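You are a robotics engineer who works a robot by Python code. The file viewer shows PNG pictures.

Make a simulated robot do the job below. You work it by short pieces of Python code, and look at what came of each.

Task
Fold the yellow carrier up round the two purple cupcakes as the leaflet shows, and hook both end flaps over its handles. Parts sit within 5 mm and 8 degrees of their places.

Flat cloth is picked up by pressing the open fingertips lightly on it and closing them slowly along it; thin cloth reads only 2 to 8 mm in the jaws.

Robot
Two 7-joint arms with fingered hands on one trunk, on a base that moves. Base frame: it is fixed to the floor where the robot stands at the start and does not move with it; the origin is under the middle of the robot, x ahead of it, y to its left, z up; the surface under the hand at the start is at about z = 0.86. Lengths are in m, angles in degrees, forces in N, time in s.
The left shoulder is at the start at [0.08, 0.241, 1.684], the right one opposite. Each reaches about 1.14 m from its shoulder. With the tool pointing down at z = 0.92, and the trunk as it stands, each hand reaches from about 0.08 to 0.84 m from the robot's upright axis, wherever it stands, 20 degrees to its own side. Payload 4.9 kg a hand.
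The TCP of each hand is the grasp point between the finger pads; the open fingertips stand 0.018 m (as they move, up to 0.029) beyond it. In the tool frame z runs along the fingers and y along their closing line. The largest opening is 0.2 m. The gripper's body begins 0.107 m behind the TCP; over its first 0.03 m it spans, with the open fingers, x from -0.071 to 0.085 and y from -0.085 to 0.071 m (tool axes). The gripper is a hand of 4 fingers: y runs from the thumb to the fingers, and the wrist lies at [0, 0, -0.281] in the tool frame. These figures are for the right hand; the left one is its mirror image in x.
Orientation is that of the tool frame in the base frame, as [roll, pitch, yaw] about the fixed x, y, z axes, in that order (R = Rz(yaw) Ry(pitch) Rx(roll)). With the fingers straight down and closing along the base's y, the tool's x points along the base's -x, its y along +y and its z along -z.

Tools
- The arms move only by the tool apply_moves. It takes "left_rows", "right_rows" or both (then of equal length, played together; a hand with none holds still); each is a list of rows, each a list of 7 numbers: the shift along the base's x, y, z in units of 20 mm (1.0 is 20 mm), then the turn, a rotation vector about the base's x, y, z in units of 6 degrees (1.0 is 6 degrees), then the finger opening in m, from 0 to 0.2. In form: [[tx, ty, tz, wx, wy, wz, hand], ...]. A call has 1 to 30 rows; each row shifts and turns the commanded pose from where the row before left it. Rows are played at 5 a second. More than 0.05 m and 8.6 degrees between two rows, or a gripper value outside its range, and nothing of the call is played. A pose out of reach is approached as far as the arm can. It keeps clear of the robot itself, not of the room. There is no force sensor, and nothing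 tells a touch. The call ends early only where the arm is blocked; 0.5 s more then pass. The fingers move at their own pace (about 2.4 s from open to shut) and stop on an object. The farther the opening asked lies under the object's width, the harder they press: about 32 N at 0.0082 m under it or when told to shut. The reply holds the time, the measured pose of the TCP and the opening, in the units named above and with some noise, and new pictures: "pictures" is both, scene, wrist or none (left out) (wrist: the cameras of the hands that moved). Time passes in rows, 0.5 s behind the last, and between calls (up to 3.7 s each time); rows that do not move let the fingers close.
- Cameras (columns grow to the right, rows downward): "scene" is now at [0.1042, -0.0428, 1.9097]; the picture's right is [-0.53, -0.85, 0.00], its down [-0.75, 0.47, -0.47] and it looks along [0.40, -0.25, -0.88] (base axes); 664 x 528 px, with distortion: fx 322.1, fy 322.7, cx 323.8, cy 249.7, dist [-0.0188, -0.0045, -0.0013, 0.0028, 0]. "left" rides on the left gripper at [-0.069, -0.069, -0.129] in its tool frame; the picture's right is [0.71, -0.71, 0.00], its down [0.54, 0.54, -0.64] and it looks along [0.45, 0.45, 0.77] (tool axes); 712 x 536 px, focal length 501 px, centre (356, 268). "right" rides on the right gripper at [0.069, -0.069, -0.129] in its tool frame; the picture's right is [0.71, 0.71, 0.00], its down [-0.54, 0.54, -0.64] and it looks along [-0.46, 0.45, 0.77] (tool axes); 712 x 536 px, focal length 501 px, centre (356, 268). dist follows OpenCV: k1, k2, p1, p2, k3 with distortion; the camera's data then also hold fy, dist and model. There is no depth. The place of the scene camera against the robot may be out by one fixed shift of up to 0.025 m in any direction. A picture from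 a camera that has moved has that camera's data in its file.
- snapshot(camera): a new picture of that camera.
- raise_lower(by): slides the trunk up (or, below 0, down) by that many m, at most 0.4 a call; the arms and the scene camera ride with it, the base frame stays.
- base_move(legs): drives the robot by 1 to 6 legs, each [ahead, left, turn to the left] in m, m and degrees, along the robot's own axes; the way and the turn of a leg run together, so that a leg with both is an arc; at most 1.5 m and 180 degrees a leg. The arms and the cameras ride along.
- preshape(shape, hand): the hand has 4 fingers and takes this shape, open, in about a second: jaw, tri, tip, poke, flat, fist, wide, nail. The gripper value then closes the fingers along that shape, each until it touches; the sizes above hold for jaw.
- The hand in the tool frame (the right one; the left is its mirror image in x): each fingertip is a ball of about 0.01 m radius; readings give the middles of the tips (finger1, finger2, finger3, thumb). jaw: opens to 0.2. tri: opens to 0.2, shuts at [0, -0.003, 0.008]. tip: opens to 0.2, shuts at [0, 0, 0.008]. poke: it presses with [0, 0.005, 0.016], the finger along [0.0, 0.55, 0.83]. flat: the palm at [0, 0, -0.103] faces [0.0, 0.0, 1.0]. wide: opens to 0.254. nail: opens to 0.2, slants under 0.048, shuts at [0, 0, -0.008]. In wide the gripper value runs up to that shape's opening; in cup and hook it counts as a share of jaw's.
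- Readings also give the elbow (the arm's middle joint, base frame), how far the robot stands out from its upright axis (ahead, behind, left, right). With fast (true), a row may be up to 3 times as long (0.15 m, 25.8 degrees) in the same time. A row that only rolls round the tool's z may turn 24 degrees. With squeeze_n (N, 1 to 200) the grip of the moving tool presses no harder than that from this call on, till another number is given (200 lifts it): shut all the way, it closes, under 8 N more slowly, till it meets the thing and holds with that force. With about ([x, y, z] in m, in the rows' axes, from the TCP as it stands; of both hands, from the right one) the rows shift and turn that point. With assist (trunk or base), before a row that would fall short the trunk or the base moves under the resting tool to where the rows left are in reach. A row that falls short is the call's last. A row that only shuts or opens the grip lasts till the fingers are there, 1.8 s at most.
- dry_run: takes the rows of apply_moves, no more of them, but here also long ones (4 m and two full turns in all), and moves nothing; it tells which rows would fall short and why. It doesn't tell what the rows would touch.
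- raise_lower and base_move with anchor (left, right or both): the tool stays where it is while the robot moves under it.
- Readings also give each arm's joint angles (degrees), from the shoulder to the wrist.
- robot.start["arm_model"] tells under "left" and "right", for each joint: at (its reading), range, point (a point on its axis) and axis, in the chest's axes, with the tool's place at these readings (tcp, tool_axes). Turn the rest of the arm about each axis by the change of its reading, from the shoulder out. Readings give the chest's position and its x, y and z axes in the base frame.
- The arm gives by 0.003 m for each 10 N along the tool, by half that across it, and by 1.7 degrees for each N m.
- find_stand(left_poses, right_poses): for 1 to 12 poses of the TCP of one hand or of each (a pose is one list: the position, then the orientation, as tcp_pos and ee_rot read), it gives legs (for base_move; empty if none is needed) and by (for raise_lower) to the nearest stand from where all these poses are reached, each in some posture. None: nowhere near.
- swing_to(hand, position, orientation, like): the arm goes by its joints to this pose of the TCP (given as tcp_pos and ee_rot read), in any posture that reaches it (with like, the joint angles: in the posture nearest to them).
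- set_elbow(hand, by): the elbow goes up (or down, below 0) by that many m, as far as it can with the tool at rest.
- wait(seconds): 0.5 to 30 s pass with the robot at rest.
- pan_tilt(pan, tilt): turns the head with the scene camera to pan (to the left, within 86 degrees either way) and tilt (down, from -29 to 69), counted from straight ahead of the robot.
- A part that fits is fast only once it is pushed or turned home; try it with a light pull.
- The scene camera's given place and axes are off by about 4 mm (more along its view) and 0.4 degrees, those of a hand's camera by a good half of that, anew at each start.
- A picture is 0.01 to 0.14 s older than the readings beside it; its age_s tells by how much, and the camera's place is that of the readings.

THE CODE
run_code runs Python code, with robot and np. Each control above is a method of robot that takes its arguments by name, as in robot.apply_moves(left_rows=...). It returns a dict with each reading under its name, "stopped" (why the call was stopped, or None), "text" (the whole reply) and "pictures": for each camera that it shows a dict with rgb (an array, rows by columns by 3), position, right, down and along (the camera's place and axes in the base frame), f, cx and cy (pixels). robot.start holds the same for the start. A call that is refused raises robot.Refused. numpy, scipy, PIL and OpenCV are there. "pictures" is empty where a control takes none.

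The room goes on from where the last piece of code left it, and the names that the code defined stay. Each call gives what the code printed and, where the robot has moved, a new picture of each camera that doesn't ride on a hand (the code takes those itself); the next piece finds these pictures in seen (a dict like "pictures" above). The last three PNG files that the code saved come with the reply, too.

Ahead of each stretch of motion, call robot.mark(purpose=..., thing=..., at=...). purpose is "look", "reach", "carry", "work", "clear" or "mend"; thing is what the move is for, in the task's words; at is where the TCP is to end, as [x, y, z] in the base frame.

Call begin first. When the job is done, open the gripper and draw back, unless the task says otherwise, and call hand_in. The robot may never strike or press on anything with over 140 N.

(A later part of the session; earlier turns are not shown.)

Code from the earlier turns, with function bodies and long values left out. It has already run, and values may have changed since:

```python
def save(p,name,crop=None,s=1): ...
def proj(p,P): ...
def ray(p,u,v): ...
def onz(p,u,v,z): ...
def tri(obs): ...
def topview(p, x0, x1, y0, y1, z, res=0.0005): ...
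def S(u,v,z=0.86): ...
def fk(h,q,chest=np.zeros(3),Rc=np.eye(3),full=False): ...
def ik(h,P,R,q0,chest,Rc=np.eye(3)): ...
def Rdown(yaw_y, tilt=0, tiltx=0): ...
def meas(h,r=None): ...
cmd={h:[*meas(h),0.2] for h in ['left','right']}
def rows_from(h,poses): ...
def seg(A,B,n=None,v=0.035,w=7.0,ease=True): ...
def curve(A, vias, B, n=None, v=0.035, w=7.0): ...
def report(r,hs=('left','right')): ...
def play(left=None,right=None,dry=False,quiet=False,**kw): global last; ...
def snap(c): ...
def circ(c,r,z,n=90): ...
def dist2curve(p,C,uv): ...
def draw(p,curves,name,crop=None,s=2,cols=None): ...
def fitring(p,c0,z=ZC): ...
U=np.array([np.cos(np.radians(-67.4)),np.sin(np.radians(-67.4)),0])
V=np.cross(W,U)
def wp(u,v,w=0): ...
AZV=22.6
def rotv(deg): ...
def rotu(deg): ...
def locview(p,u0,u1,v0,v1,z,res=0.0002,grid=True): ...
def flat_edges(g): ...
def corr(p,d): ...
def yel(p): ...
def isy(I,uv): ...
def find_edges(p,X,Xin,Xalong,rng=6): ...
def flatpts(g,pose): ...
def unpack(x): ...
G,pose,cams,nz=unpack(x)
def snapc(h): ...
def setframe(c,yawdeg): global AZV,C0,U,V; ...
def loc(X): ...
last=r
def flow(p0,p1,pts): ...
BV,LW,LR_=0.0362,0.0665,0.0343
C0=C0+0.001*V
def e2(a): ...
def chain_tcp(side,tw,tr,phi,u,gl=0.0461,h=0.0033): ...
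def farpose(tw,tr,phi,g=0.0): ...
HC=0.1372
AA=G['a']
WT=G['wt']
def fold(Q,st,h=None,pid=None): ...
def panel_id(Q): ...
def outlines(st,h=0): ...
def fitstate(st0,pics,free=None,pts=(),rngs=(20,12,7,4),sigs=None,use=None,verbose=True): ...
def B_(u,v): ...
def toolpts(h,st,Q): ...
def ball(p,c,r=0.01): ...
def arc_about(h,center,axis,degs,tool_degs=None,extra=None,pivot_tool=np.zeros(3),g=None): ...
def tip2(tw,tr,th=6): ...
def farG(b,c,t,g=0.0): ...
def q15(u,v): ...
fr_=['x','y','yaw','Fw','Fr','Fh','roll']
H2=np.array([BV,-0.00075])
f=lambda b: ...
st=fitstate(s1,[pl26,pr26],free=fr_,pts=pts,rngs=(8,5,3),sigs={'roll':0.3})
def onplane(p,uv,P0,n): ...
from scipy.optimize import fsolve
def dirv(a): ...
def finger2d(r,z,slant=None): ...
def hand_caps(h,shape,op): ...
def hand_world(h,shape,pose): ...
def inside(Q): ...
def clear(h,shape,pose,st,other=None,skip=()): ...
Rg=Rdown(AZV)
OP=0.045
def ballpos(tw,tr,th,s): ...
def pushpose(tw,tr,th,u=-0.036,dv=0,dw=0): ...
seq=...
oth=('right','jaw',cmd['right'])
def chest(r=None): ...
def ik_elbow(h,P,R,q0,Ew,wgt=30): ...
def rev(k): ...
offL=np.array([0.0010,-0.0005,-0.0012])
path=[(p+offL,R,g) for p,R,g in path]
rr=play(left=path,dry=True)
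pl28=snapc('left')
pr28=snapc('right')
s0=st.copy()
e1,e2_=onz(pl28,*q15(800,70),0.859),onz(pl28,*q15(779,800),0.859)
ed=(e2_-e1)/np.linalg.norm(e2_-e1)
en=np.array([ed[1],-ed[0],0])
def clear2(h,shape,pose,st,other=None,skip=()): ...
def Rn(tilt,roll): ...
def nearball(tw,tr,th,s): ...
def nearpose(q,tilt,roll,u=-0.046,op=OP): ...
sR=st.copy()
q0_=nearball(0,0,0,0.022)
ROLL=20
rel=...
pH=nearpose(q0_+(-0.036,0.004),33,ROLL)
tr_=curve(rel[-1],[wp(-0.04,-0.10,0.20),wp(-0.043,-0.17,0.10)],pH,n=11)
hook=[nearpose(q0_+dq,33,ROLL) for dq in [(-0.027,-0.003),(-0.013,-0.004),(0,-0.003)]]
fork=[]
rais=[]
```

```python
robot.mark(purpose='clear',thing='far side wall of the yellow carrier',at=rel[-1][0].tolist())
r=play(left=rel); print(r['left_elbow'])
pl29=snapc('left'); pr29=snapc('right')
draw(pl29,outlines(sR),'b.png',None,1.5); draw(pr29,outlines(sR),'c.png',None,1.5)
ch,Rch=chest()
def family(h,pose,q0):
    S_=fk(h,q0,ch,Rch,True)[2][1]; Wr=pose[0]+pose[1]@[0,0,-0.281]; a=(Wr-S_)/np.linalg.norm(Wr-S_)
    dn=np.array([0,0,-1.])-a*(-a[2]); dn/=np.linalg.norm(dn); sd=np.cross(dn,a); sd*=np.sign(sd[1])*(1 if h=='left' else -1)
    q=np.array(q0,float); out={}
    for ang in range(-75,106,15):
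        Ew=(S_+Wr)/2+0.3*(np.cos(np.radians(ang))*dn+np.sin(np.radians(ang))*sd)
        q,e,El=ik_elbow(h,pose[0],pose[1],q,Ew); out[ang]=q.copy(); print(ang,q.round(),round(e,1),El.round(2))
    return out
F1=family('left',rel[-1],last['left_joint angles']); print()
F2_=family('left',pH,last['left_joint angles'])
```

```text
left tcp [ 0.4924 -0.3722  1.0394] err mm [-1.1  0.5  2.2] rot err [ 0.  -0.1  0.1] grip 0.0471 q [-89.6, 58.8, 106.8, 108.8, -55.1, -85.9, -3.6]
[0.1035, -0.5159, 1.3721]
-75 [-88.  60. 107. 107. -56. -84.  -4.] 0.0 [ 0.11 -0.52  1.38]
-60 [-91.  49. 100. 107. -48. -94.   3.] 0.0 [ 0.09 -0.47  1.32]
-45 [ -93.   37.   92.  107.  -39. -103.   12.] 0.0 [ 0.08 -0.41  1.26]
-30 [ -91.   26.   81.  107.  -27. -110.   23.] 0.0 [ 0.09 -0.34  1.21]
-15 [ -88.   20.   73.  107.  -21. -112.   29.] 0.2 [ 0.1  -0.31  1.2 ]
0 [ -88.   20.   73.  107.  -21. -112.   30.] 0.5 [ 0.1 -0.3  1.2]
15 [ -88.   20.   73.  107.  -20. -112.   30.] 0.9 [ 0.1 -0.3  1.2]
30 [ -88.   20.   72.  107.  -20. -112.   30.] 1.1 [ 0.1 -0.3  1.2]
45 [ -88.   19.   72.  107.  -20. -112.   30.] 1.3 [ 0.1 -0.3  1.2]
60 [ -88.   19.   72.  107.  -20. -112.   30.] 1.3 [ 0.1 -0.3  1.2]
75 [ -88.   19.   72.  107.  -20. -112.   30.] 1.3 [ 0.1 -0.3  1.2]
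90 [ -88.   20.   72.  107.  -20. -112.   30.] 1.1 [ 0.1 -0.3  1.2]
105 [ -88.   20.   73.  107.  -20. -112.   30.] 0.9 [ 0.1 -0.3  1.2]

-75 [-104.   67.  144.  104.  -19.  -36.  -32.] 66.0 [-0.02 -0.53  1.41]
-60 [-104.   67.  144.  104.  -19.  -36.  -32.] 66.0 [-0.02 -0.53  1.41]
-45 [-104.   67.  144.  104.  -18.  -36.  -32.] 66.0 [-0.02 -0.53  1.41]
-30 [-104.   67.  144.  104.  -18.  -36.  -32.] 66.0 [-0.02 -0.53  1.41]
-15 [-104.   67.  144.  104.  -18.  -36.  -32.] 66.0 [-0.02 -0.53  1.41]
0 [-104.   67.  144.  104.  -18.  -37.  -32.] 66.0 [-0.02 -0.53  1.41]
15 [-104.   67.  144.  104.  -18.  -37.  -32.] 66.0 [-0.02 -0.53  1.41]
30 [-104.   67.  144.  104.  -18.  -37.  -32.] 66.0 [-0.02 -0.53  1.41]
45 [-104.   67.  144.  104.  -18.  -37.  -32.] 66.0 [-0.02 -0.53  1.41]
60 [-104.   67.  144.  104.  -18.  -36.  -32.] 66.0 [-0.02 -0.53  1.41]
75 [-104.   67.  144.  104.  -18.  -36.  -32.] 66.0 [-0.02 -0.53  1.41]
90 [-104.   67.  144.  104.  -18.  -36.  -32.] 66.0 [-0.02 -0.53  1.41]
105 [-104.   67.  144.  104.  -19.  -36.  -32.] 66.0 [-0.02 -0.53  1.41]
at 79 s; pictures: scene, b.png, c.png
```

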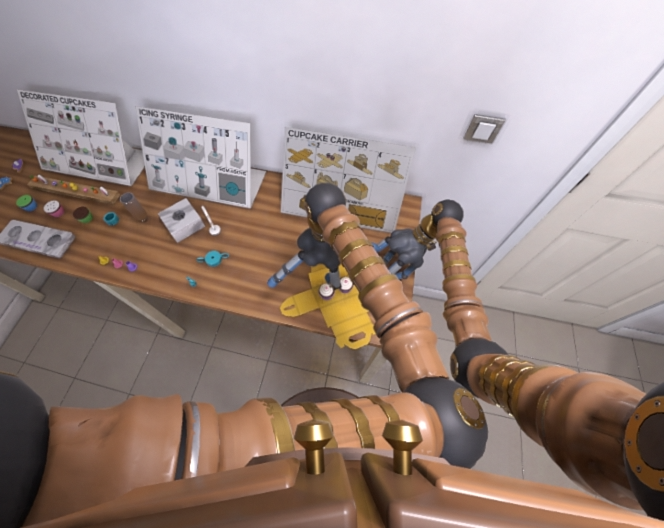

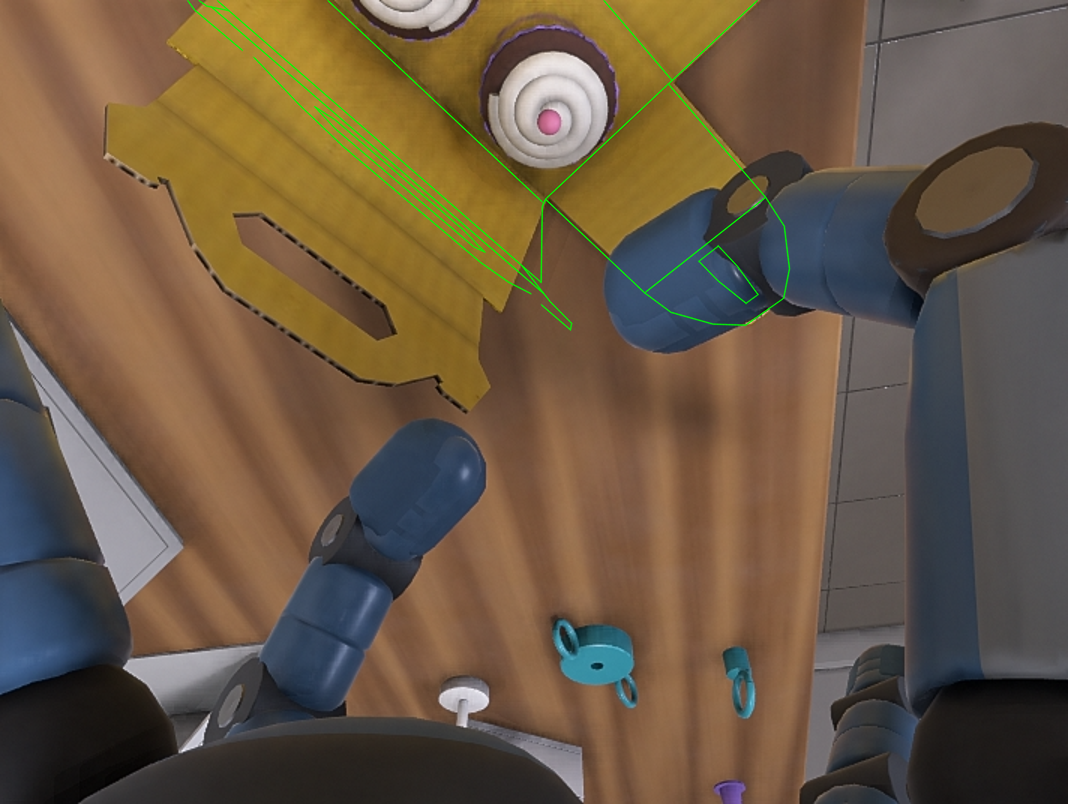

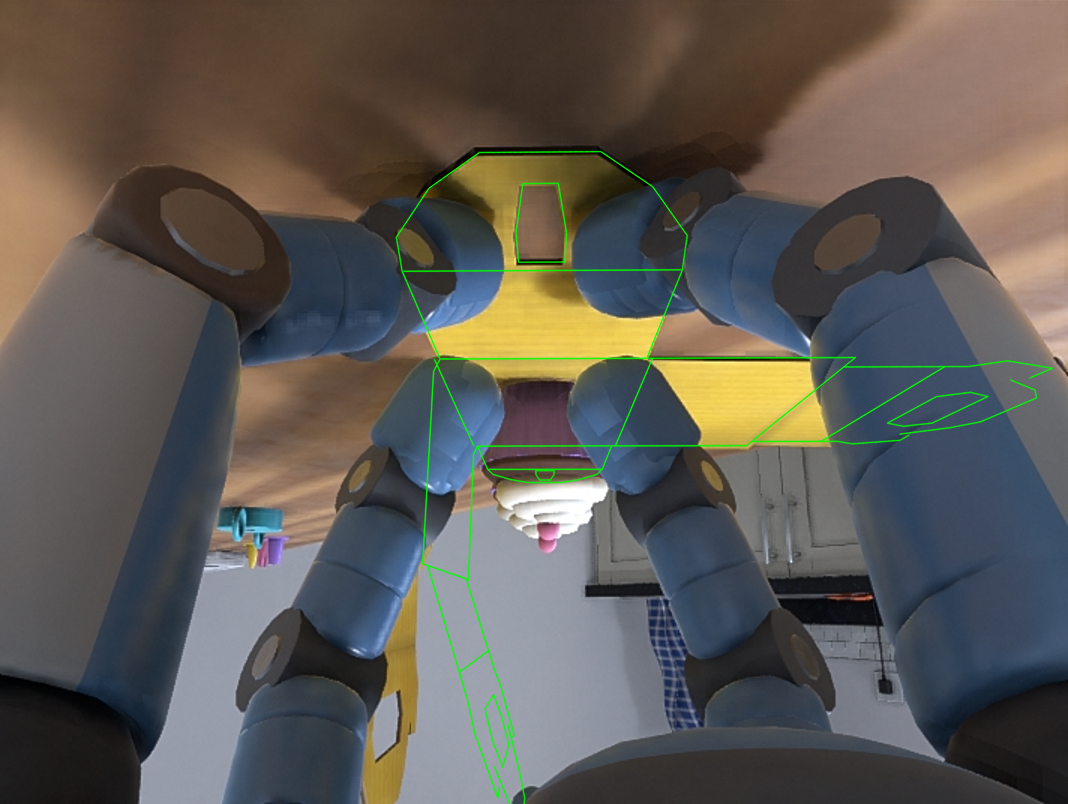

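```python
s0=sR.copy(); s0[6:9]=[69,18,0]
pts=[(pl29,(G['e2u'],G['e2v']),q15(106,155)),(pl29,(G['e1u'],G['e1v']),q15(106,103)),(pl29,(AA,WT),q15(168,44)),(pl29,(-AA,WT),q15(500,311)),(pl29,(-G['e2u'],G['e2v']),q15(467,411)),(pl29,(G['o1u'],G['o1v']),q15(262,215)),(pl29,(-G['o1u'],G['o3v']),q15(378,340))]
s1=fitstate(s0,[],free=fr_,pts=pts,rngs=(1,),sigs={'x':0.001,'y':0.001,'roll':0.3,'yaw':0.5})
st=fitstate(s1,[pl29],free=fr_,pts=pts,rngs=(6,4,3),sigs={'roll':0.3})
draw(pl29,outlines(st),'b.png',None,1.5); draw(pr29,outlines(st),'c.png',None,1.5)
print([loc(x) for x in fold(np.array([[0,WT],[0,HC],[0,0.1934]]),st)[0]])
F2_=family('left',pH,[-30,-20,-30,100,20,-60,60])
```

```text
{'x': 0.4978, 'y': -0.4085, 'z': 0.8604, 'yaw': -67.9, 'roll': -0.1, 'pitch': 0.0, 'Fw': 68.1, 'Fr': 24.1, 'Fh': 0.3, 'Nw': 0.0, 'Nr': 0.0, 'Nh': 0.0, 'Rw': 0.0, 'Rf': 0.0, 'Lw': 0.0, 'Lf': 0.0} [] 0.67
[[0.2, -0.4], [1.1, 0.8], [-1.2, -0.8], [0.3, 0.9], [1.4, 0.2], [-0.7, -0.8], [-1.4, 0.8]]
{'x': 0.4969, 'y': -0.4088, 'z': 0.8604, 'yaw': -68.1, 'roll': 0.1, 'pitch': 0.0, 'Fw': 67.3, 'Fr': 23.9, 'Fh': 0.9, 'Nw': 0.0, 'Nr': 0.0, 'Nh': 0.0, 'Rw': 0.0, 'Rf': 0.0, 'Lw': 0.0, 'Lf': 0.0} [197] 0.23
[[-0.3, -0.1], [0.7, 0.9], [-0.8, -1.8], [0.2, 0.5], [0.3, 0.6], [-1.2, -0.6], [-2.3, 1.2]]
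[array([-0.0006,  0.0604,  0.0609]), array([-0.0006,  0.0597,  0.0951]), array([-0.0005,  0.0575,  0.1513])]
-75 [ 32. -48. -37. 104. -23. -28.  18.] 0.0 [-0.19 -0.33  1.29]
-60 [ 19. -41. -37. 104. -32. -33.  39.] 0.0 [-0.19 -0.25  1.26]
-45 [  4. -35. -35. 104. -37. -40.  56.] 0.0 [-0.17 -0.18  1.23]
-30 [-14. -28. -29. 104. -38. -48.  70.] 0.0 [-0.12 -0.12  1.2 ]
-15 [-38. -24. -17. 104. -37. -55.  82.] 0.0 [-0.07 -0.06  1.19]
0 [-67. -22.  -0. 104. -35. -63.  94.] 0.0 [ 0.   -0.02  1.18]
15 [-96. -24.  17. 104. -31. -69. 105.] 0.0 [0.08 0.   1.19]
30 [-104.  -25.   21.  104.  -29.  -71.  109.] 0.0 [0.11 0.   1.19]
45 [-104.  -25.   21.  104.  -29.  -71.  109.] 0.1 [0.11 0.   1.19]
60 [-104.  -25.   21.  104.  -29.  -71.  109.] 0.0 [0.11 0.   1.19]
75 [-104.  -25.   21.  104.  -29.  -71.  109.] 0.0 [0.11 0.   1.19]
90 [-104.  -25.   21.  104.  -29.  -71.  109.] 0.1 [0.11 0.   1.19]
105 [-104.  -25.   21.  104.  -29.  -71.  109.] 0.1 [0.11 0.   1.19]
at 79 s; pictures: b.png, c.png
```

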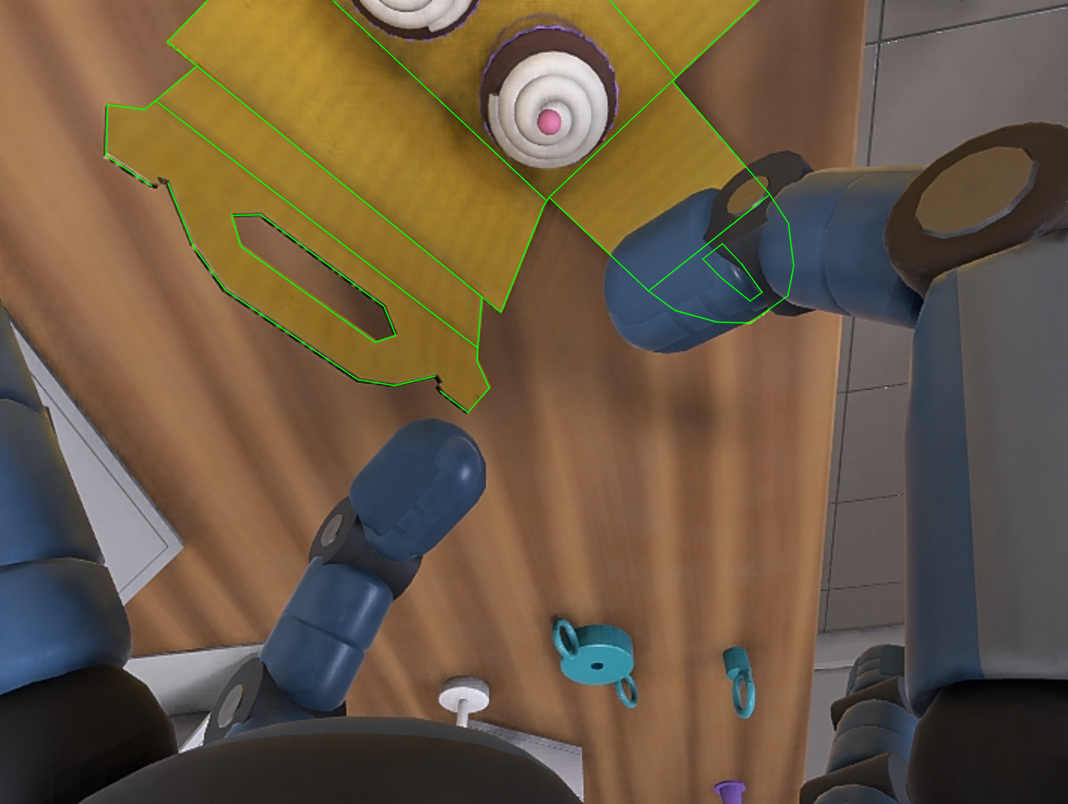

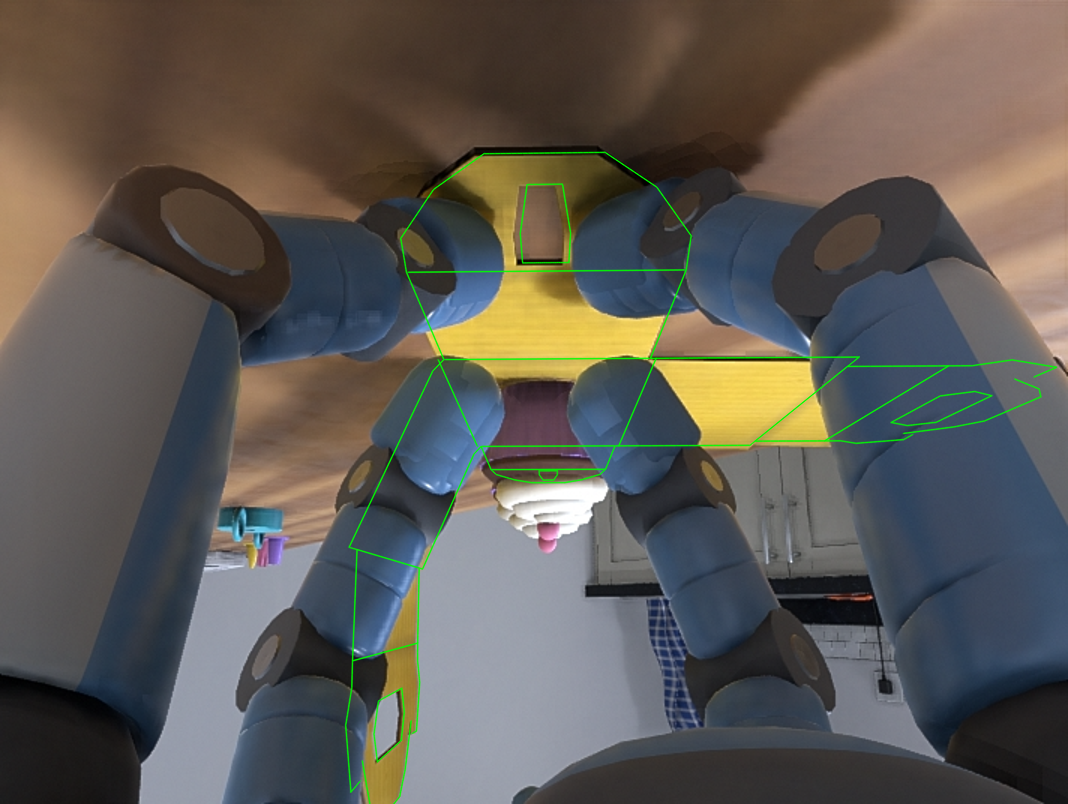

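```python
setframe([0.4975,-0.4087,0.8604],-68.1); st[:6]=[*C0,-68.1,0,0]; st[6:9]=[67.7,24,0.5]; Rg=Rdown(AZV); sR=st.copy()
qn=np.array(last['left_joint angles'])
for dq in [(-0.036,0.07),(-0.036,0.12)]:
  pS=nearpose(q0_+dq,33,ROLL)
  for q0x in ([-38,-24,-17,104,-37,-55,82],[-67,-22,0,104,-35,-63,94],[-14,-28,-29,104,-38,-48,70]):
    q,e=ik('left',pS[0],pS[1],np.array(q0x,float),ch,Rch); print(dq,q.round(),round(e,1),fk('left',q,ch,Rch,True)[2][3].round(2))
    dev=[]
    for s in np.linspace(0,1,9):
        p,R,pts=fk('left',qn+(q-qn)*s,ch,Rch,True); c=clear2('left','nail',(p,R,OP),st,oth); dev.append((loc(p).round(2).tolist(),c['card'][0],c['hand'][0],c['table'][0]))
    print('   ',dev)
for p in [pH,hook[-1],fork[-1],rais[2],rais[-1],(wp(0,0,0.19),Rn(0,35),0.1),(wp(0,0,0.11),Rn(0,38),0.1)]:
    q,e=ik('left',p[0],p[1],q,ch,Rch); print(q.round(),round(e,1),fk('left',q,ch,Rch,True)[2][3].round(2))
```

```text
(-0.036, 0.07) [-38. -25. -18. 114. -35. -63.  77.] 0.0 [-0.07 -0.05  1.19]
    [([-0.04, 0.0, 0.18], 35, 58, 180), ([-0.07, 0.14, 0.25], 94, 175, 236), ([-0.08, 0.23, 0.32], 177, 264, 290), ([-0.07, 0.27, 0.37], 216, 280, 324), ([-0.05, 0.26, 0.37], 204, 253, 321), ([-0.02, 0.22, 0.33], 139, 194, 273), ([-0.01, 0.13, 0.24], 42, 115, 194), ([-0.02, 0.01, 0.15], 33, 45, 105), ([-0.04, -0.16, 0.07], 50, 142, 65)]
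(-0.036, 0.07) [-67. -23.  -0. 114. -33. -70.  89.] 0.0 [ 0.   -0.01  1.19]
    [([-0.04, 0.0, 0.18], 35, 58, 180), ([-0.05, 0.11, 0.24], 74, 139, 223), ([-0.05, 0.18, 0.29], 127, 212, 264), ([-0.02, 0.2, 0.33], 159, 222, 292), ([0.01, 0.19, 0.34], 151, 199, 293), ([0.04, 0.14, 0.31], 112, 154, 259), ([0.05, 0.07, 0.24], 62, 76, 195), ([0.02, -0.04, 0.16], 70, 45, 115), ([-0.04, -0.16, 0.07], 50, 142, 65)]
(-0.036, 0.07) [-15. -30. -30. 114. -37. -56.  65.] 0.0 [-0.14 -0.11  1.21]
    [([-0.04, 0.0, 0.18], 35, 58, 180), ([-0.09, 0.17, 0.26], 116, 208, 243), ([-0.12, 0.27, 0.34], 219, 305, 305), ([-0.13, 0.32, 0.39], 266, 333, 340), ([-0.12, 0.31, 0.38], 235, 309, 326), ([-0.1, 0.27, 0.32], 153, 249, 262), ([-0.08, 0.17, 0.22], 57, 160, 171), ([-0.07, 0.03, 0.13], 20, 77, 82), ([-0.04, -0.16, 0.07], 50, 142, 65)]
(-0.036, 0.12) [-39. -26. -19. 121. -34. -69.  74.] 0.0 [-0.08 -0.05  1.19]
    [([-0.04, 0.0, 0.18], 35, 58, 180), ([-0.07, 0.14, 0.25], 99, 180, 240), ([-0.09, 0.23, 0.33], 185, 274, 299), ([-0.08, 0.26, 0.38], 227, 294, 339), ([-0.06, 0.25, 0.39], 218, 271, 341), ([-0.03, 0.21, 0.35], 159, 218, 300), ([-0.01, 0.12, 0.28], 76, 140, 229), ([-0.02, -0.0, 0.19], 70, 73, 148), ([-0.04, -0.16, 0.12], 95, 158, 109)]
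(-0.036, 0.12) [-67. -24.  -0. 121. -32. -76.  85.] 0.0 [ 0.   -0.01  1.19]
    [([-0.04, 0.0, 0.18], 35, 58, 180), ([-0.06, 0.11, 0.24], 79, 144, 227), ([-0.05, 0.18, 0.3], 135, 221, 273), ([-0.03, 0.2, 0.34], 171, 240, 306), ([-0.0, 0.19, 0.36], 170, 223, 313), ([0.03, 0.14, 0.33], 136, 173, 286), ([0.04, 0.06, 0.28], 90, 106, 230), ([0.01, -0.04, 0.2], 98, 77, 158), ([-0.04, -0.16, 0.12], 95, 158, 109)]
(-0.036, 0.12) [-15. -31. -31. 121. -36. -62.  62.] 0.0 [-0.14 -0.11  1.21]
    [([-0.04, 0.0, 0.18], 35, 58, 180), ([-0.09, 0.17, 0.27], 121, 212, 248), ([-0.13, 0.27, 0.35], 226, 314, 315), ([-0.14, 0.31, 0.4], 277, 343, 355), ([-0.12, 0.3, 0.4], 249, 320, 346), ([-0.1, 0.25, 0.35], 175, 262, 289), ([-0.09, 0.16, 0.26], 82, 174, 206), ([-0.07, 0.02, 0.17], 60, 92, 125), ([-0.04, -0.16, 0.12], 95, 158, 109)]
[-14. -28. -29. 104. -38. -48.  70.] 0.0 [-0.12 -0.12  1.2 ]
[-14. -26. -26. 103. -34. -47.  67.] 0.0 [-0.11 -0.12  1.2 ]
[ -5. -10. -16. 100.  23. -89.  45.] 0.0 [ 0.02 -0.15  1.17]
[ -8. -16. -18. 113.   6. -81.  46.] 0.0 [-0.03 -0.14  1.17]
[-11. -19. -19. 118.  -7. -72.  46.] 0.0 [-0.05 -0.13  1.18]
[ -4.  -5. -13. 117.  26. -89.  43.] 0.0 [ 0.05 -0.15  1.17]
[ -3.  -8. -12. 107.  29. -77.  35.] 0.0 [ 0.03 -0.15  1.17]
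at 79 s; pictures: none, as the robot has not moved
```

```python
robot.mark(purpose='reach',thing='near handle of the yellow carrier',at=hook[-1][0].tolist())
r=robot.set_elbow(hand='left',by=-0.2); last=r; report(r,['left']); print(r['left_elbow'])
pH=nearpose(q0_+(-0.036,0.004),33,ROLL)
tr_=curve(cmd['left'],[wp(-0.045,-0.10,0.19),wp(-0.043,-0.175,0.10)],pH,n=11)
hook=[nearpose(q0_+dq,33,ROLL) for dq in [(-0.027,-0.003),(-0.013,-0.004),(0,-0.003)]]
play(left=tr_+hook+fork+rais,dry=True)
```

```text
left tcp [ 0.4921 -0.3722  1.0394] err mm [-1.4  0.5  2.2] rot err [ 0.1 -0.1  0.1] grip 0.0471 q [-83.6, 14.6, 63.7, 108.7, -14.5, -114.4, 36.1]
[0.1106, -0.2643, 1.1868]
every row is in reach
left fingertips at the last pose, as now bent (base frame): [[0.461, -0.519, 1.021], [0.457, -0.375, 0.98], [0.391, -0.251, 0.927], [0.4, -0.397, 0.958]]
at 82 s; pictures: scene
```

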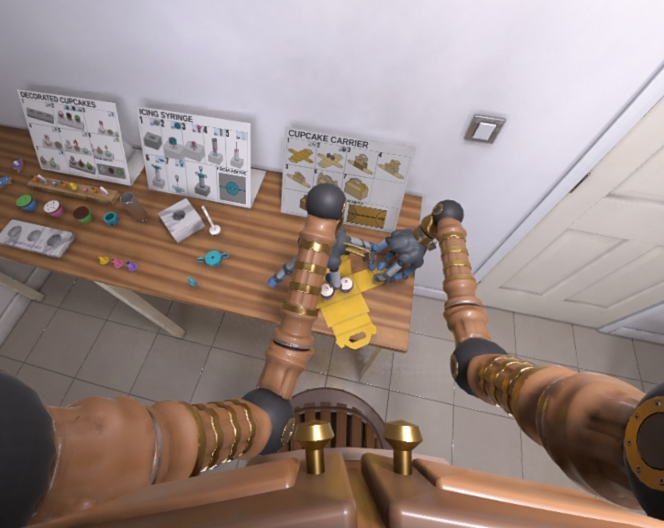

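```python
pH=nearpose(q0_+(-0.038,0.012),33,ROLL)
tr_=curve(cmd['left'],[wp(-0.045,-0.10,0.19),wp(-0.043,-0.175,0.10)],pH,n=11)
print([ (clear2('left','nail',p,st,oth)['card'][0]) for p in tr_])
r=play(left=tr_); print(r['left_elbow'],r['left_fingertips'])
pl30=snapc('left')
s1=fitstate(st,[pl30],free=['x','y','yaw','z','Nw'],rngs=(12,6,3),use=[0,4,5,6,9,10],sigs={'Nw':0.5,'yaw':0.5})
print(loc(fold(np.array([[-0.046,-0.16]]),s1)[0][0]))
edge=np.array([e1+ed*t for t in np.linspace(-0.1,0.2,10)])
draw(pl30,outlines(s1)+[edge],'b.png',None,1.5)
```

```text
[36, 46, 62, 82, 104, 111, 86, 61, 36, 17, 8]
left tcp [ 0.3284 -0.4303  0.8738] err mm [0.7 0.  1.6] rot err [ 0.   0.2 -0.1] grip 0.0471 q [-86.3, -22.9, 10.3, 105.7, -32.3, -69.0, 101.2]
[0.0587, -0.0009, 1.1867] [[-0.146, 0.0005, -0.0127], [0.0006, 0.0331, -0.0082], [0.1456, 0.0, -0.0127], [0.0006, -0.0326, -0.0075]]
{'x': 0.4994, 'y': -0.4069, 'z': 0.8606, 'yaw': -67.9, 'roll': 0.0, 'pitch': 0.0, 'Fw': 67.7, 'Fr': 24.0, 'Fh': 0.5, 'Nw': 1.1, 'Nr': 0.0, 'Nh': 0.0, 'Rw': 0.0, 'Rf': 0.0, 'Lw': 0.0, 'Lf': 0.0} [232] 0.26
[-0.0465 -0.1577  0.0018]
at 85 s; pictures: scene, b.png
```

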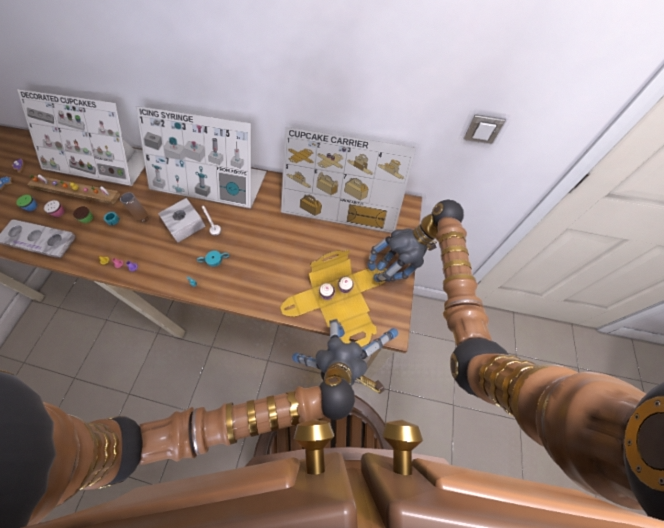

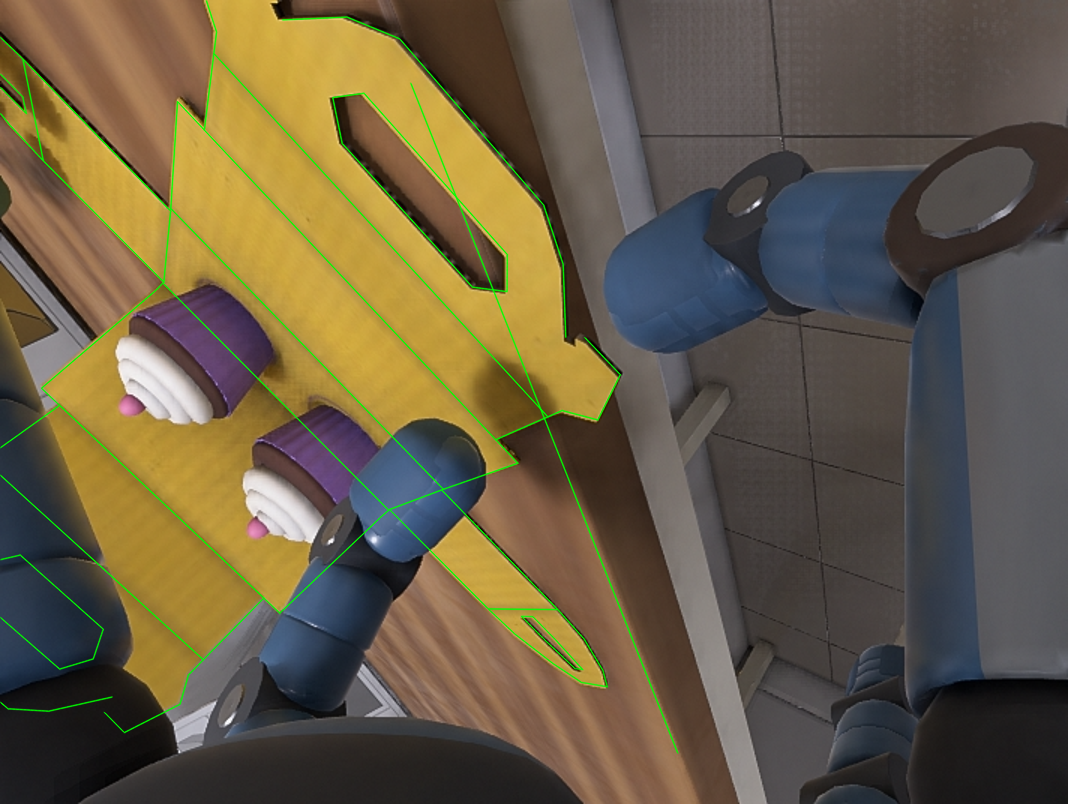

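```python
offN=0.0015*V+np.array([-0.0005,0,0])
def sh(path,o): return [(p+o,R,g) for p,R,g in path]
hook=[nearpose(q0_+dq,33,ROLL) for dq in [(-0.034,0.002),(-0.025,-0.004),(-0.012,-0.005),(-0.001,-0.003)]]
fork=[]
for tr,th in [(2,0),(8,2),(15,4),(22,5),(28,6),(34,7),(38,7)]:
    q=nearball(2,tr,th,0.022); tilt=np.degrees(np.arcsin((0.0165-q[1])/(OP+0.02)))
    if tr==2: tilt=26
    if tr==8: tilt=18
    if tr==15: tilt=10
    if tr==22: tilt=2
    if tr==28: tilt=-5
    fork.append(nearpose(q,tilt,ROLL)); s_=sR.copy(); s_[9:12]=[2,tr,th]; print(tr,round(tilt),clear2('left','nail',fork[-1],s_,oth,skip=(13,33,32,12)))
robot.mark(purpose='work',thing='near side wall of the yellow carrier',at=wp(-0.043,0,0.11).tolist())
r=play(left=sh(hook+fork,offN)); print(r['left_fingertips'])
pl31=snapc('left'); pr31=snapc('right')
s0=s1.copy(); s0[9:12]=[2,38,7]
draw(pl31,outlines(s0),'b.png',None,1.5); draw(pr31,outlines(s0),'c.png',None,1.5)
```

```text
2 26 {'card': (9, 31, 'Nhandle'), 'cup': 47, 'leaf': 312, 'table': (7, 33), 'hand': (103, 3, 10)}
8 18 {'card': (9, 31, 'Nhandle'), 'cup': 42, 'leaf': 309, 'table': (8, 33), 'hand': (95, 3, 10)}
15 10 {'card': (9, 31, 'Nhandle'), 'cup': 36, 'leaf': 305, 'table': (10, 33), 'hand': (87, 3, 10)}
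22 2 {'card': (9, 31, 'Nhandle'), 'cup': 28, 'leaf': 300, 'table': (10, 13), 'hand': (78, 3, 10)}
28 -5 {'card': (9, 31, 'Nhandle'), 'cup': 20, 'leaf': 294, 'table': (8, 13), 'hand': (71, 3, 10)}
34 -11 {'card': (6, 11, 'Nwall'), 'cup': 14, 'leaf': 289, 'table': (8, 13), 'hand': (65, 3, 10)}
38 -14 {'card': (4, 11, 'Nwall'), 'cup': 11, 'leaf': 287, 'table': (7, 11), 'hand': (61, 3, 10)}
left tcp [ 0.3679 -0.4124  0.8777] err mm [-1.   1.2  0.2] rot err [ 0.  -0.2  0.2] grip 0.043 q [-80.4, -16.8, 40.9, 102.7, 32.2, -78.2, 62.9]
[[-0.1288, -0.0002, 0.0001], [-0.001, 0.0271, -0.0113], [0.1283, 0.0004, -0.0006], [-0.0005, -0.0315, -0.0074]]
at 87 s; pictures: scene, b.png, c.png
```

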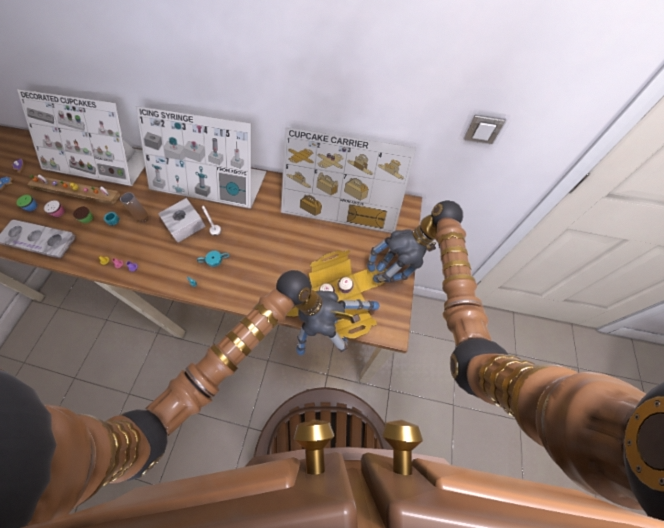

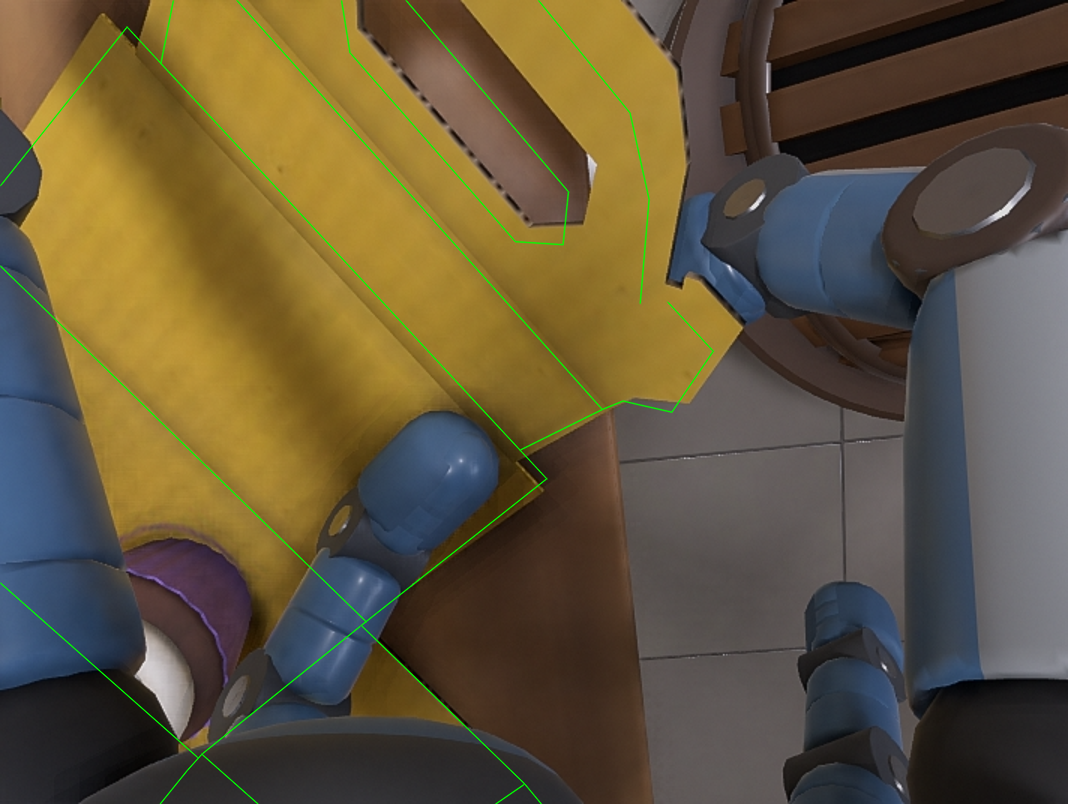

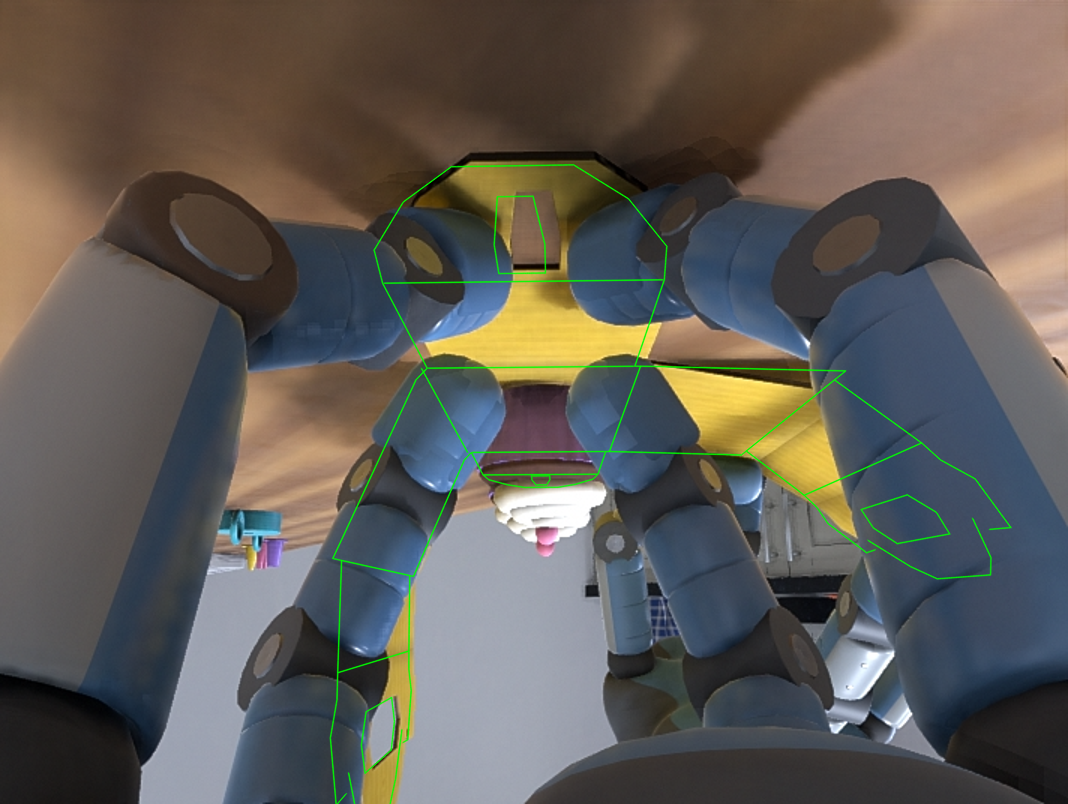

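```python
s0=st.copy(); s0[9:12]=[7,29,5]
pts=[(pl31,(AA,-WT),q15(107,14)),(pl31,(-AA,-WT),q15(542,491)),(pl31,(-G['e2u'],-G['e2v']),q15(743,323)),(pl31,(-G['e1u'],-G['e1v']),q15(692,402)),(pl31,(-G['o1u'],-G['o1v']),q15(531,227)),(pl31,(-G['h2u'],-G['h2v']),q15(677,70)),(pl31,(G['o1u'],-G['o1v']),q15(357,31))]
frN=['x','y','yaw','Nw','Nr','Nh','roll']
s1=fitstate(s0,[],free=frN,pts=pts,rngs=(1,),sigs={'x':0.001,'y':0.001,'roll':0.3,'yaw':0.5})
st=fitstate(s1,[pl31,pr31],free=frN+['Fw','Fr'],pts=pts,rngs=(6,4,3),sigs={'roll':0.3})
draw(pl31,outlines(st),'b.png',None,1.5); draw(pr31,outlines(st),'c.png',None,1.5)
print(toolpts('left',st,[(-0.046,-0.1685),(-0.046,-HC),(-0.046,-WT),(-0.046,-0.08)]).round(1)); report(last)
```

```text
{'x': 0.4986, 'y': -0.408, 'z': 0.8604, 'yaw': -68.2, 'roll': 0.0, 'pitch': 0.0, 'Fw': 67.7, 'Fr': 24.0, 'Fh': 0.5, 'Nw': 9.0, 'Nr': 25.9, 'Nh': 1.9, 'Rw': 0.0, 'Rf': 0.0, 'Lw': 0.0, 'Lf': 0.0} [] 0.67
[[-1.0, 0.9], [1.3, -1.3], [0.6, 1.8], [-1.6, 0.1], [-1.3, -0.3], [0.2, -1.0], [2.0, -0.6]]
{'x': 0.4986, 'y': -0.4094, 'z': 0.8604, 'yaw': -68.6, 'roll': 0.2, 'pitch': 0.0, 'Fw': 65.7, 'Fr': 28.0, 'Fh': 0.5, 'Nw': 9.4, 'Nr': 25.5, 'Nh': 2.7, 'Rw': 0.0, 'Rf': 0.0, 'Lw': 0.0, 'Lf': 0.0} [98, 64] 0.47
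[[-0.5, -2.6], [0.1, -1.8], [0.0, 2.7], [-2.4, 0.4], [-1.2, -1.1], [0.6, -0.8], [2.8, -2.7]]
[[ -6.2 -38.8 -21.5]
 [ -2.2 -10.1  -9.7]
 [  1.6  22.    1.8]
 [  0.7  44.8   0.1]]
left tcp [ 0.3679 -0.4124  0.8777] err mm [-1.   1.2  0.2] rot err [ 0.  -0.2  0.2] grip 0.043 q [-80.4, -16.8, 40.9, 102.7, 32.2, -78.2, 62.9]
right tcp [ 0.5551 -0.5513  0.8881] err mm [-1.2  2.   3. ] rot err [-0.1  0.1 -0. ] grip 0.0299 q [24.2, 14.5, -20.9, 72.1, 37.0, -100.3, -158.1]
at 87 s; pictures: b.png, c.png
```

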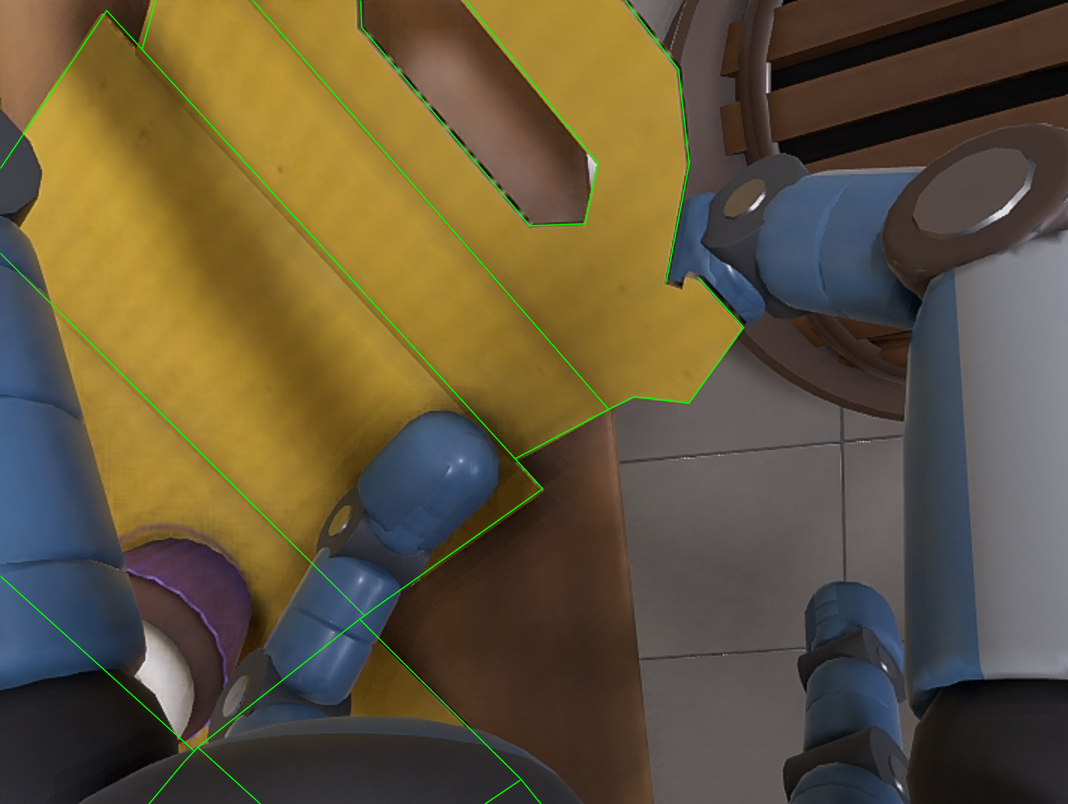

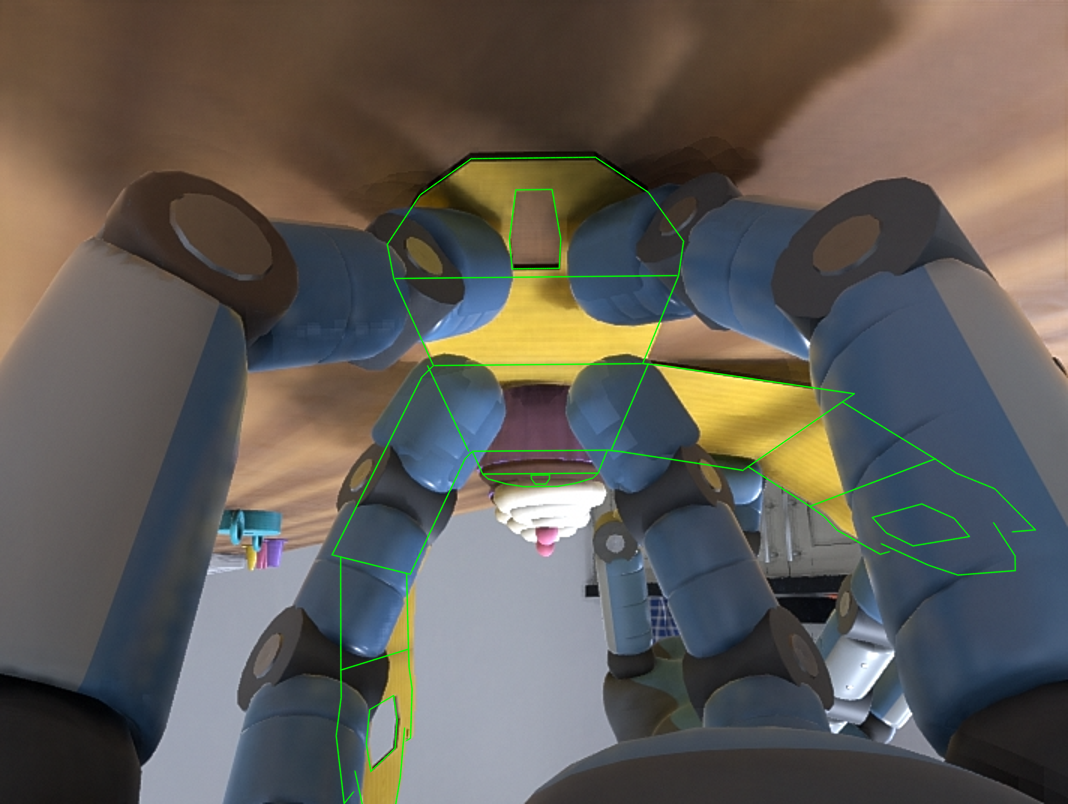

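```python
st[6:9]=[67.7,24,0.5]; sR=st.copy(); sR[9:12]=0
P,R=meas('left'); ft=np.array(last['left_fingertips'])@R.T+P; print([loc(x) for x in ft[[1,3]]])
print(clear2('left','nail',(P,R,0.04),st,oth,skip=(13,33,32,12)))
def fork_pose(tw,tr,th,roll,s=0.022,u=-0.046):
    q=nearball(tw,tr,th,s)
    # inner ball: 0.059 from the thumb ball, 0.0125 above the wall plane
    nw=e2(tw+90)*[-1,1]; Hn=H2*[-1,1]
    a=fsolve(lambda a:((q+0.0588*e2(a[0]))-Hn)@nw-0.0128,[0.])[0]
    tilt=a-3.6
    return nearpose(q,tilt,roll,u),tilt
for a in [(9.4,25.5,2.7,20),(9,38,3,20),(9,38,3,30),(6,38,3,30),(14,38,3,30),(20,38,3,25)]:
    p,t=fork_pose(*a); s_=sR.copy(); s_[9:12]=a[:3]; print(a,round(t,1),loc(p[0]),clear2('left','nail',p,s_,oth,skip=(13,33,32,12)))
print(loc(P))
```

```text
[array([-0.0479, -0.0927,  0.0214]), array([-0.0469, -0.1505,  0.0318])]
{'card': (1, 11, 'Nwall'), 'cup': 14, 'leaf': 287, 'table': (8, 11), 'hand': (61, 3, 10)}
(9.4, 25.5, 2.7, 20) -15.8 [-0.0433 -0.1247  0.0185] {'card': (0, 11, 'Nwall'), 'cup': 13, 'leaf': 288, 'table': (6, 11), 'hand': (61, 3, 10)}
(9, 38, 3, 20) -27.0 [-0.0433 -0.1221  0.0232] {'card': (-7, 11, 'Nwall'), 'cup': 7, 'leaf': 278, 'table': (-1, 11), 'hand': (52, 3, 10)}
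(9, 38, 3, 30) -27.0 [-0.042  -0.1219  0.0237] {'card': (-7, 11, 'Nwall'), 'cup': 12, 'leaf': 284, 'table': (-1, 11), 'hand': (55, 3, 10)}
(6, 38, 3, 30) -24.0 [-0.042  -0.123   0.0192] {'card': (-7, 11, 'Nwall'), 'cup': 13, 'leaf': 285, 'table': (-3, 11), 'hand': (57, 3, 10)}
(14, 38, 3, 30) -32.0 [-0.042  -0.1194  0.0311] {'card': (-7, 11, 'Nwall'), 'cup': 11, 'leaf': 281, 'table': (1, 11), 'hand': (51, 3, 10)}
(20, 38, 3, 25) -38.0 [-0.0426 -0.1158  0.0394] {'card': (-7, 11, 'Nwall'), 'cup': 6, 'leaf': 272, 'table': (4, 11), 'hand': (43, 3, 10)}
[-0.0449 -0.1216  0.0173]
at 87 s; pictures: none, as the robot has not moved
```

```python
def fork2(tw,tr,th,roll):
    s_=sR.copy(); s_[9:12]=[tw,tr,th]; q=nearball(tw,tr,th,0.022); nw=np.array([0,*(e2(tw+90)*[-1,1])])
    def g(t):
        X,rad,idn=hand_world('left','nail',nearpose(q,t[0],roll)); k=(idn>=10)&(idn<=13); L=np.array([loc(x) for x in X[k]])
        return ((L-[0,-BV,-0.00075])@nw-rad[k]).min()+0.0018
    t=fsolve(g,[-15.])[0]; p=nearpose(q,t,roll); return p,t,clear2('left','nail',p,s_,oth,skip=(13,33,32,12))
for a in [(9.4,25.5,2.7,20),(5,33,3,20),(4,39,3,20),(7,39,3,20)]:
    p,t,c=fork2(*a); print(a,round(t,1),loc(p[0]),c)
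```

```text
(9.4, 25.5, 2.7, 20) -15.5 [-0.0433 -0.1247  0.0187] {'card': (0, 11, 'Nwall'), 'cup': 13, 'leaf': 288, 'table': (7, 11), 'hand': (62, 3, 10)}
(5, 33, 3, 20) -17.4 [-0.0433 -0.1244  0.0155] {'card': (-2, 11, 'Nwall'), 'cup': 11, 'leaf': 285, 'table': (1, 11), 'hand': (60, 3, 10)}
(4, 39, 3, 20) -19.8 [-0.0433 -0.1226  0.0175] {'card': (-2, 11, 'Nwall'), 'cup': 9, 'leaf': 282, 'table': (1, 11), 'hand': (57, 3, 10)}
(7, 39, 3, 20) -22.8 [-0.0433 -0.1216  0.022 ] {'card': (-2, 11, 'Nwall'), 'cup': 7, 'leaf': 281, 'table': (2, 11), 'hand': (54, 3, 10)}
at 87 s; pictures: none, as the robot has not moved
```

```python
pa,ta,_=fork2(9.4,25.5,2.7,20); offF=cmd['left'][0]-pa[0]; print(offF)
pb,tb,_=fork2(5.5,39,3,20)
path=sh(seg(pa,pb,n=3),offF+np.array([0,0,0]))
rais=[]
for k,(tw,tr,th,tilt) in enumerate([(12,37,3,-17),(21,35,2,-11),(31,34,2,-5),(41,34,2,1),(51,34,2,7),(61,34,2,13),(70,34,2,18),(78,34,2,22),(83,34,2,24),(85,34,2,25)]):
    s=0.022-0.0108*np.radians(tw+tr+th+tilt-26)
    p=nearpose(nearball(tw,tr,th,s),tilt,ROLL); f_=min(1,(k+1)/3)
    rais.append((p[0]+offF*(1-f_)+offN*f_,p[1],p[2])); s_=sR.copy(); s_[9:12]=[tw,tr,th]; print(tw,round(s,4),loc(p[0]),clear2('left','nail',p,s_,oth,skip=(33,32)))
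rr=play(left=path+rais,dry=True)
if 'every row' in rr['text']: r=play(left=path+rais); print(r['left_fingertips'])
pl32=snapc('left'); pr32=snapc('right')
s0=sR.copy(); s0[9:12]=[85,34,2]
draw(pl32,outlines(s0),'b.png',None,1.5); draw(pr32,outlines(s0),'c.png',None,1.5)
```

```text
[ 0.0032  0.0015 -0.0015]
12 0.0203 [-0.0433 -0.1159  0.0316] {'card': (9, 13, 'Nwall'), 'cup': 12, 'leaf': 286, 'table': (18, 11), 'hand': (53, 3, 10)}
21 0.018 [-0.0433 -0.1057  0.0475] {'card': (14, 31, 'Nhandle'), 'cup': 18, 'leaf': 292, 'table': (40, 13), 'hand': (53, 3, 10)}
31 0.0152 [-0.0433 -0.0919  0.064 ] {'card': (19, 31, 'Nhandle'), 'cup': 24, 'leaf': 294, 'table': (40, 23), 'hand': (55, 3, 10)}
41 0.0122 [-0.0433 -0.0759  0.0785] {'card': (24, 31, 'Nhandle'), 'cup': 35, 'leaf': 294, 'table': (39, 23), 'hand': (59, 3, 10)}
51 0.0092 [-0.0433 -0.0591  0.0902] {'card': (26, 31, 'Nhandle'), 'cup': 46, 'leaf': 292, 'table': (45, 23), 'hand': (62, 3, 10)}
61 0.0062 [-0.0433 -0.0421  0.099 ] {'card': (27, 31, 'Nhandle'), 'cup': 52, 'leaf': 288, 'table': (53, 23), 'hand': (65, 3, 10)}
70 0.0035 [-0.0433 -0.0268  0.1043] {'card': (22, 11, 'Fhandle'), 'cup': 58, 'leaf': 283, 'table': (60, 23), 'hand': (66, 3, 10)}
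78 0.0013 [-0.0433 -0.0136  0.1069] {'card': (13, 11, 'Fhandle'), 'cup': 55, 'leaf': 276, 'table': (63, 23), 'hand': (67, 3, 10)}
83 -0.0001 [-0.0433 -0.0055  0.1074] {'card': (8, 11, 'Fhandle'), 'cup': 51, 'leaf': 272, 'table': (64, 23), 'hand': (67, 3, 10)}
85 -0.0006 [-0.0433 -0.0023  0.1074] {'card': (7, 11, 'Fhandle'), 'cup': 49, 'leaf': 270, 'table': (64, 23), 'hand': (67, 3, 50)}
every row is in reach
left fingertips at the last pose, as now bent (base frame): [[0.507, -0.487, 1.009], [0.496, -0.358, 0.99], [0.451, -0.25, 0.929], [0.449, -0.377, 0.962]]
left tcp [ 0.4794 -0.3679  0.9676] err mm [-0.7  1.  -0.2] rot err [-0.2  0.1 -0.1] grip 0.0466 q [-85.4, -21.9, 37.7, 116.4, -4.0, -71.8, 70.6]
[[-0.1466, -0.0001, -0.0131], [-0.0003, 0.0319, -0.0079], [0.1463, 0.0001, -0.0136], [-0.0005, -0.0318, -0.0077]]
at 91 s; pictures: scene, b.png, c.png
```

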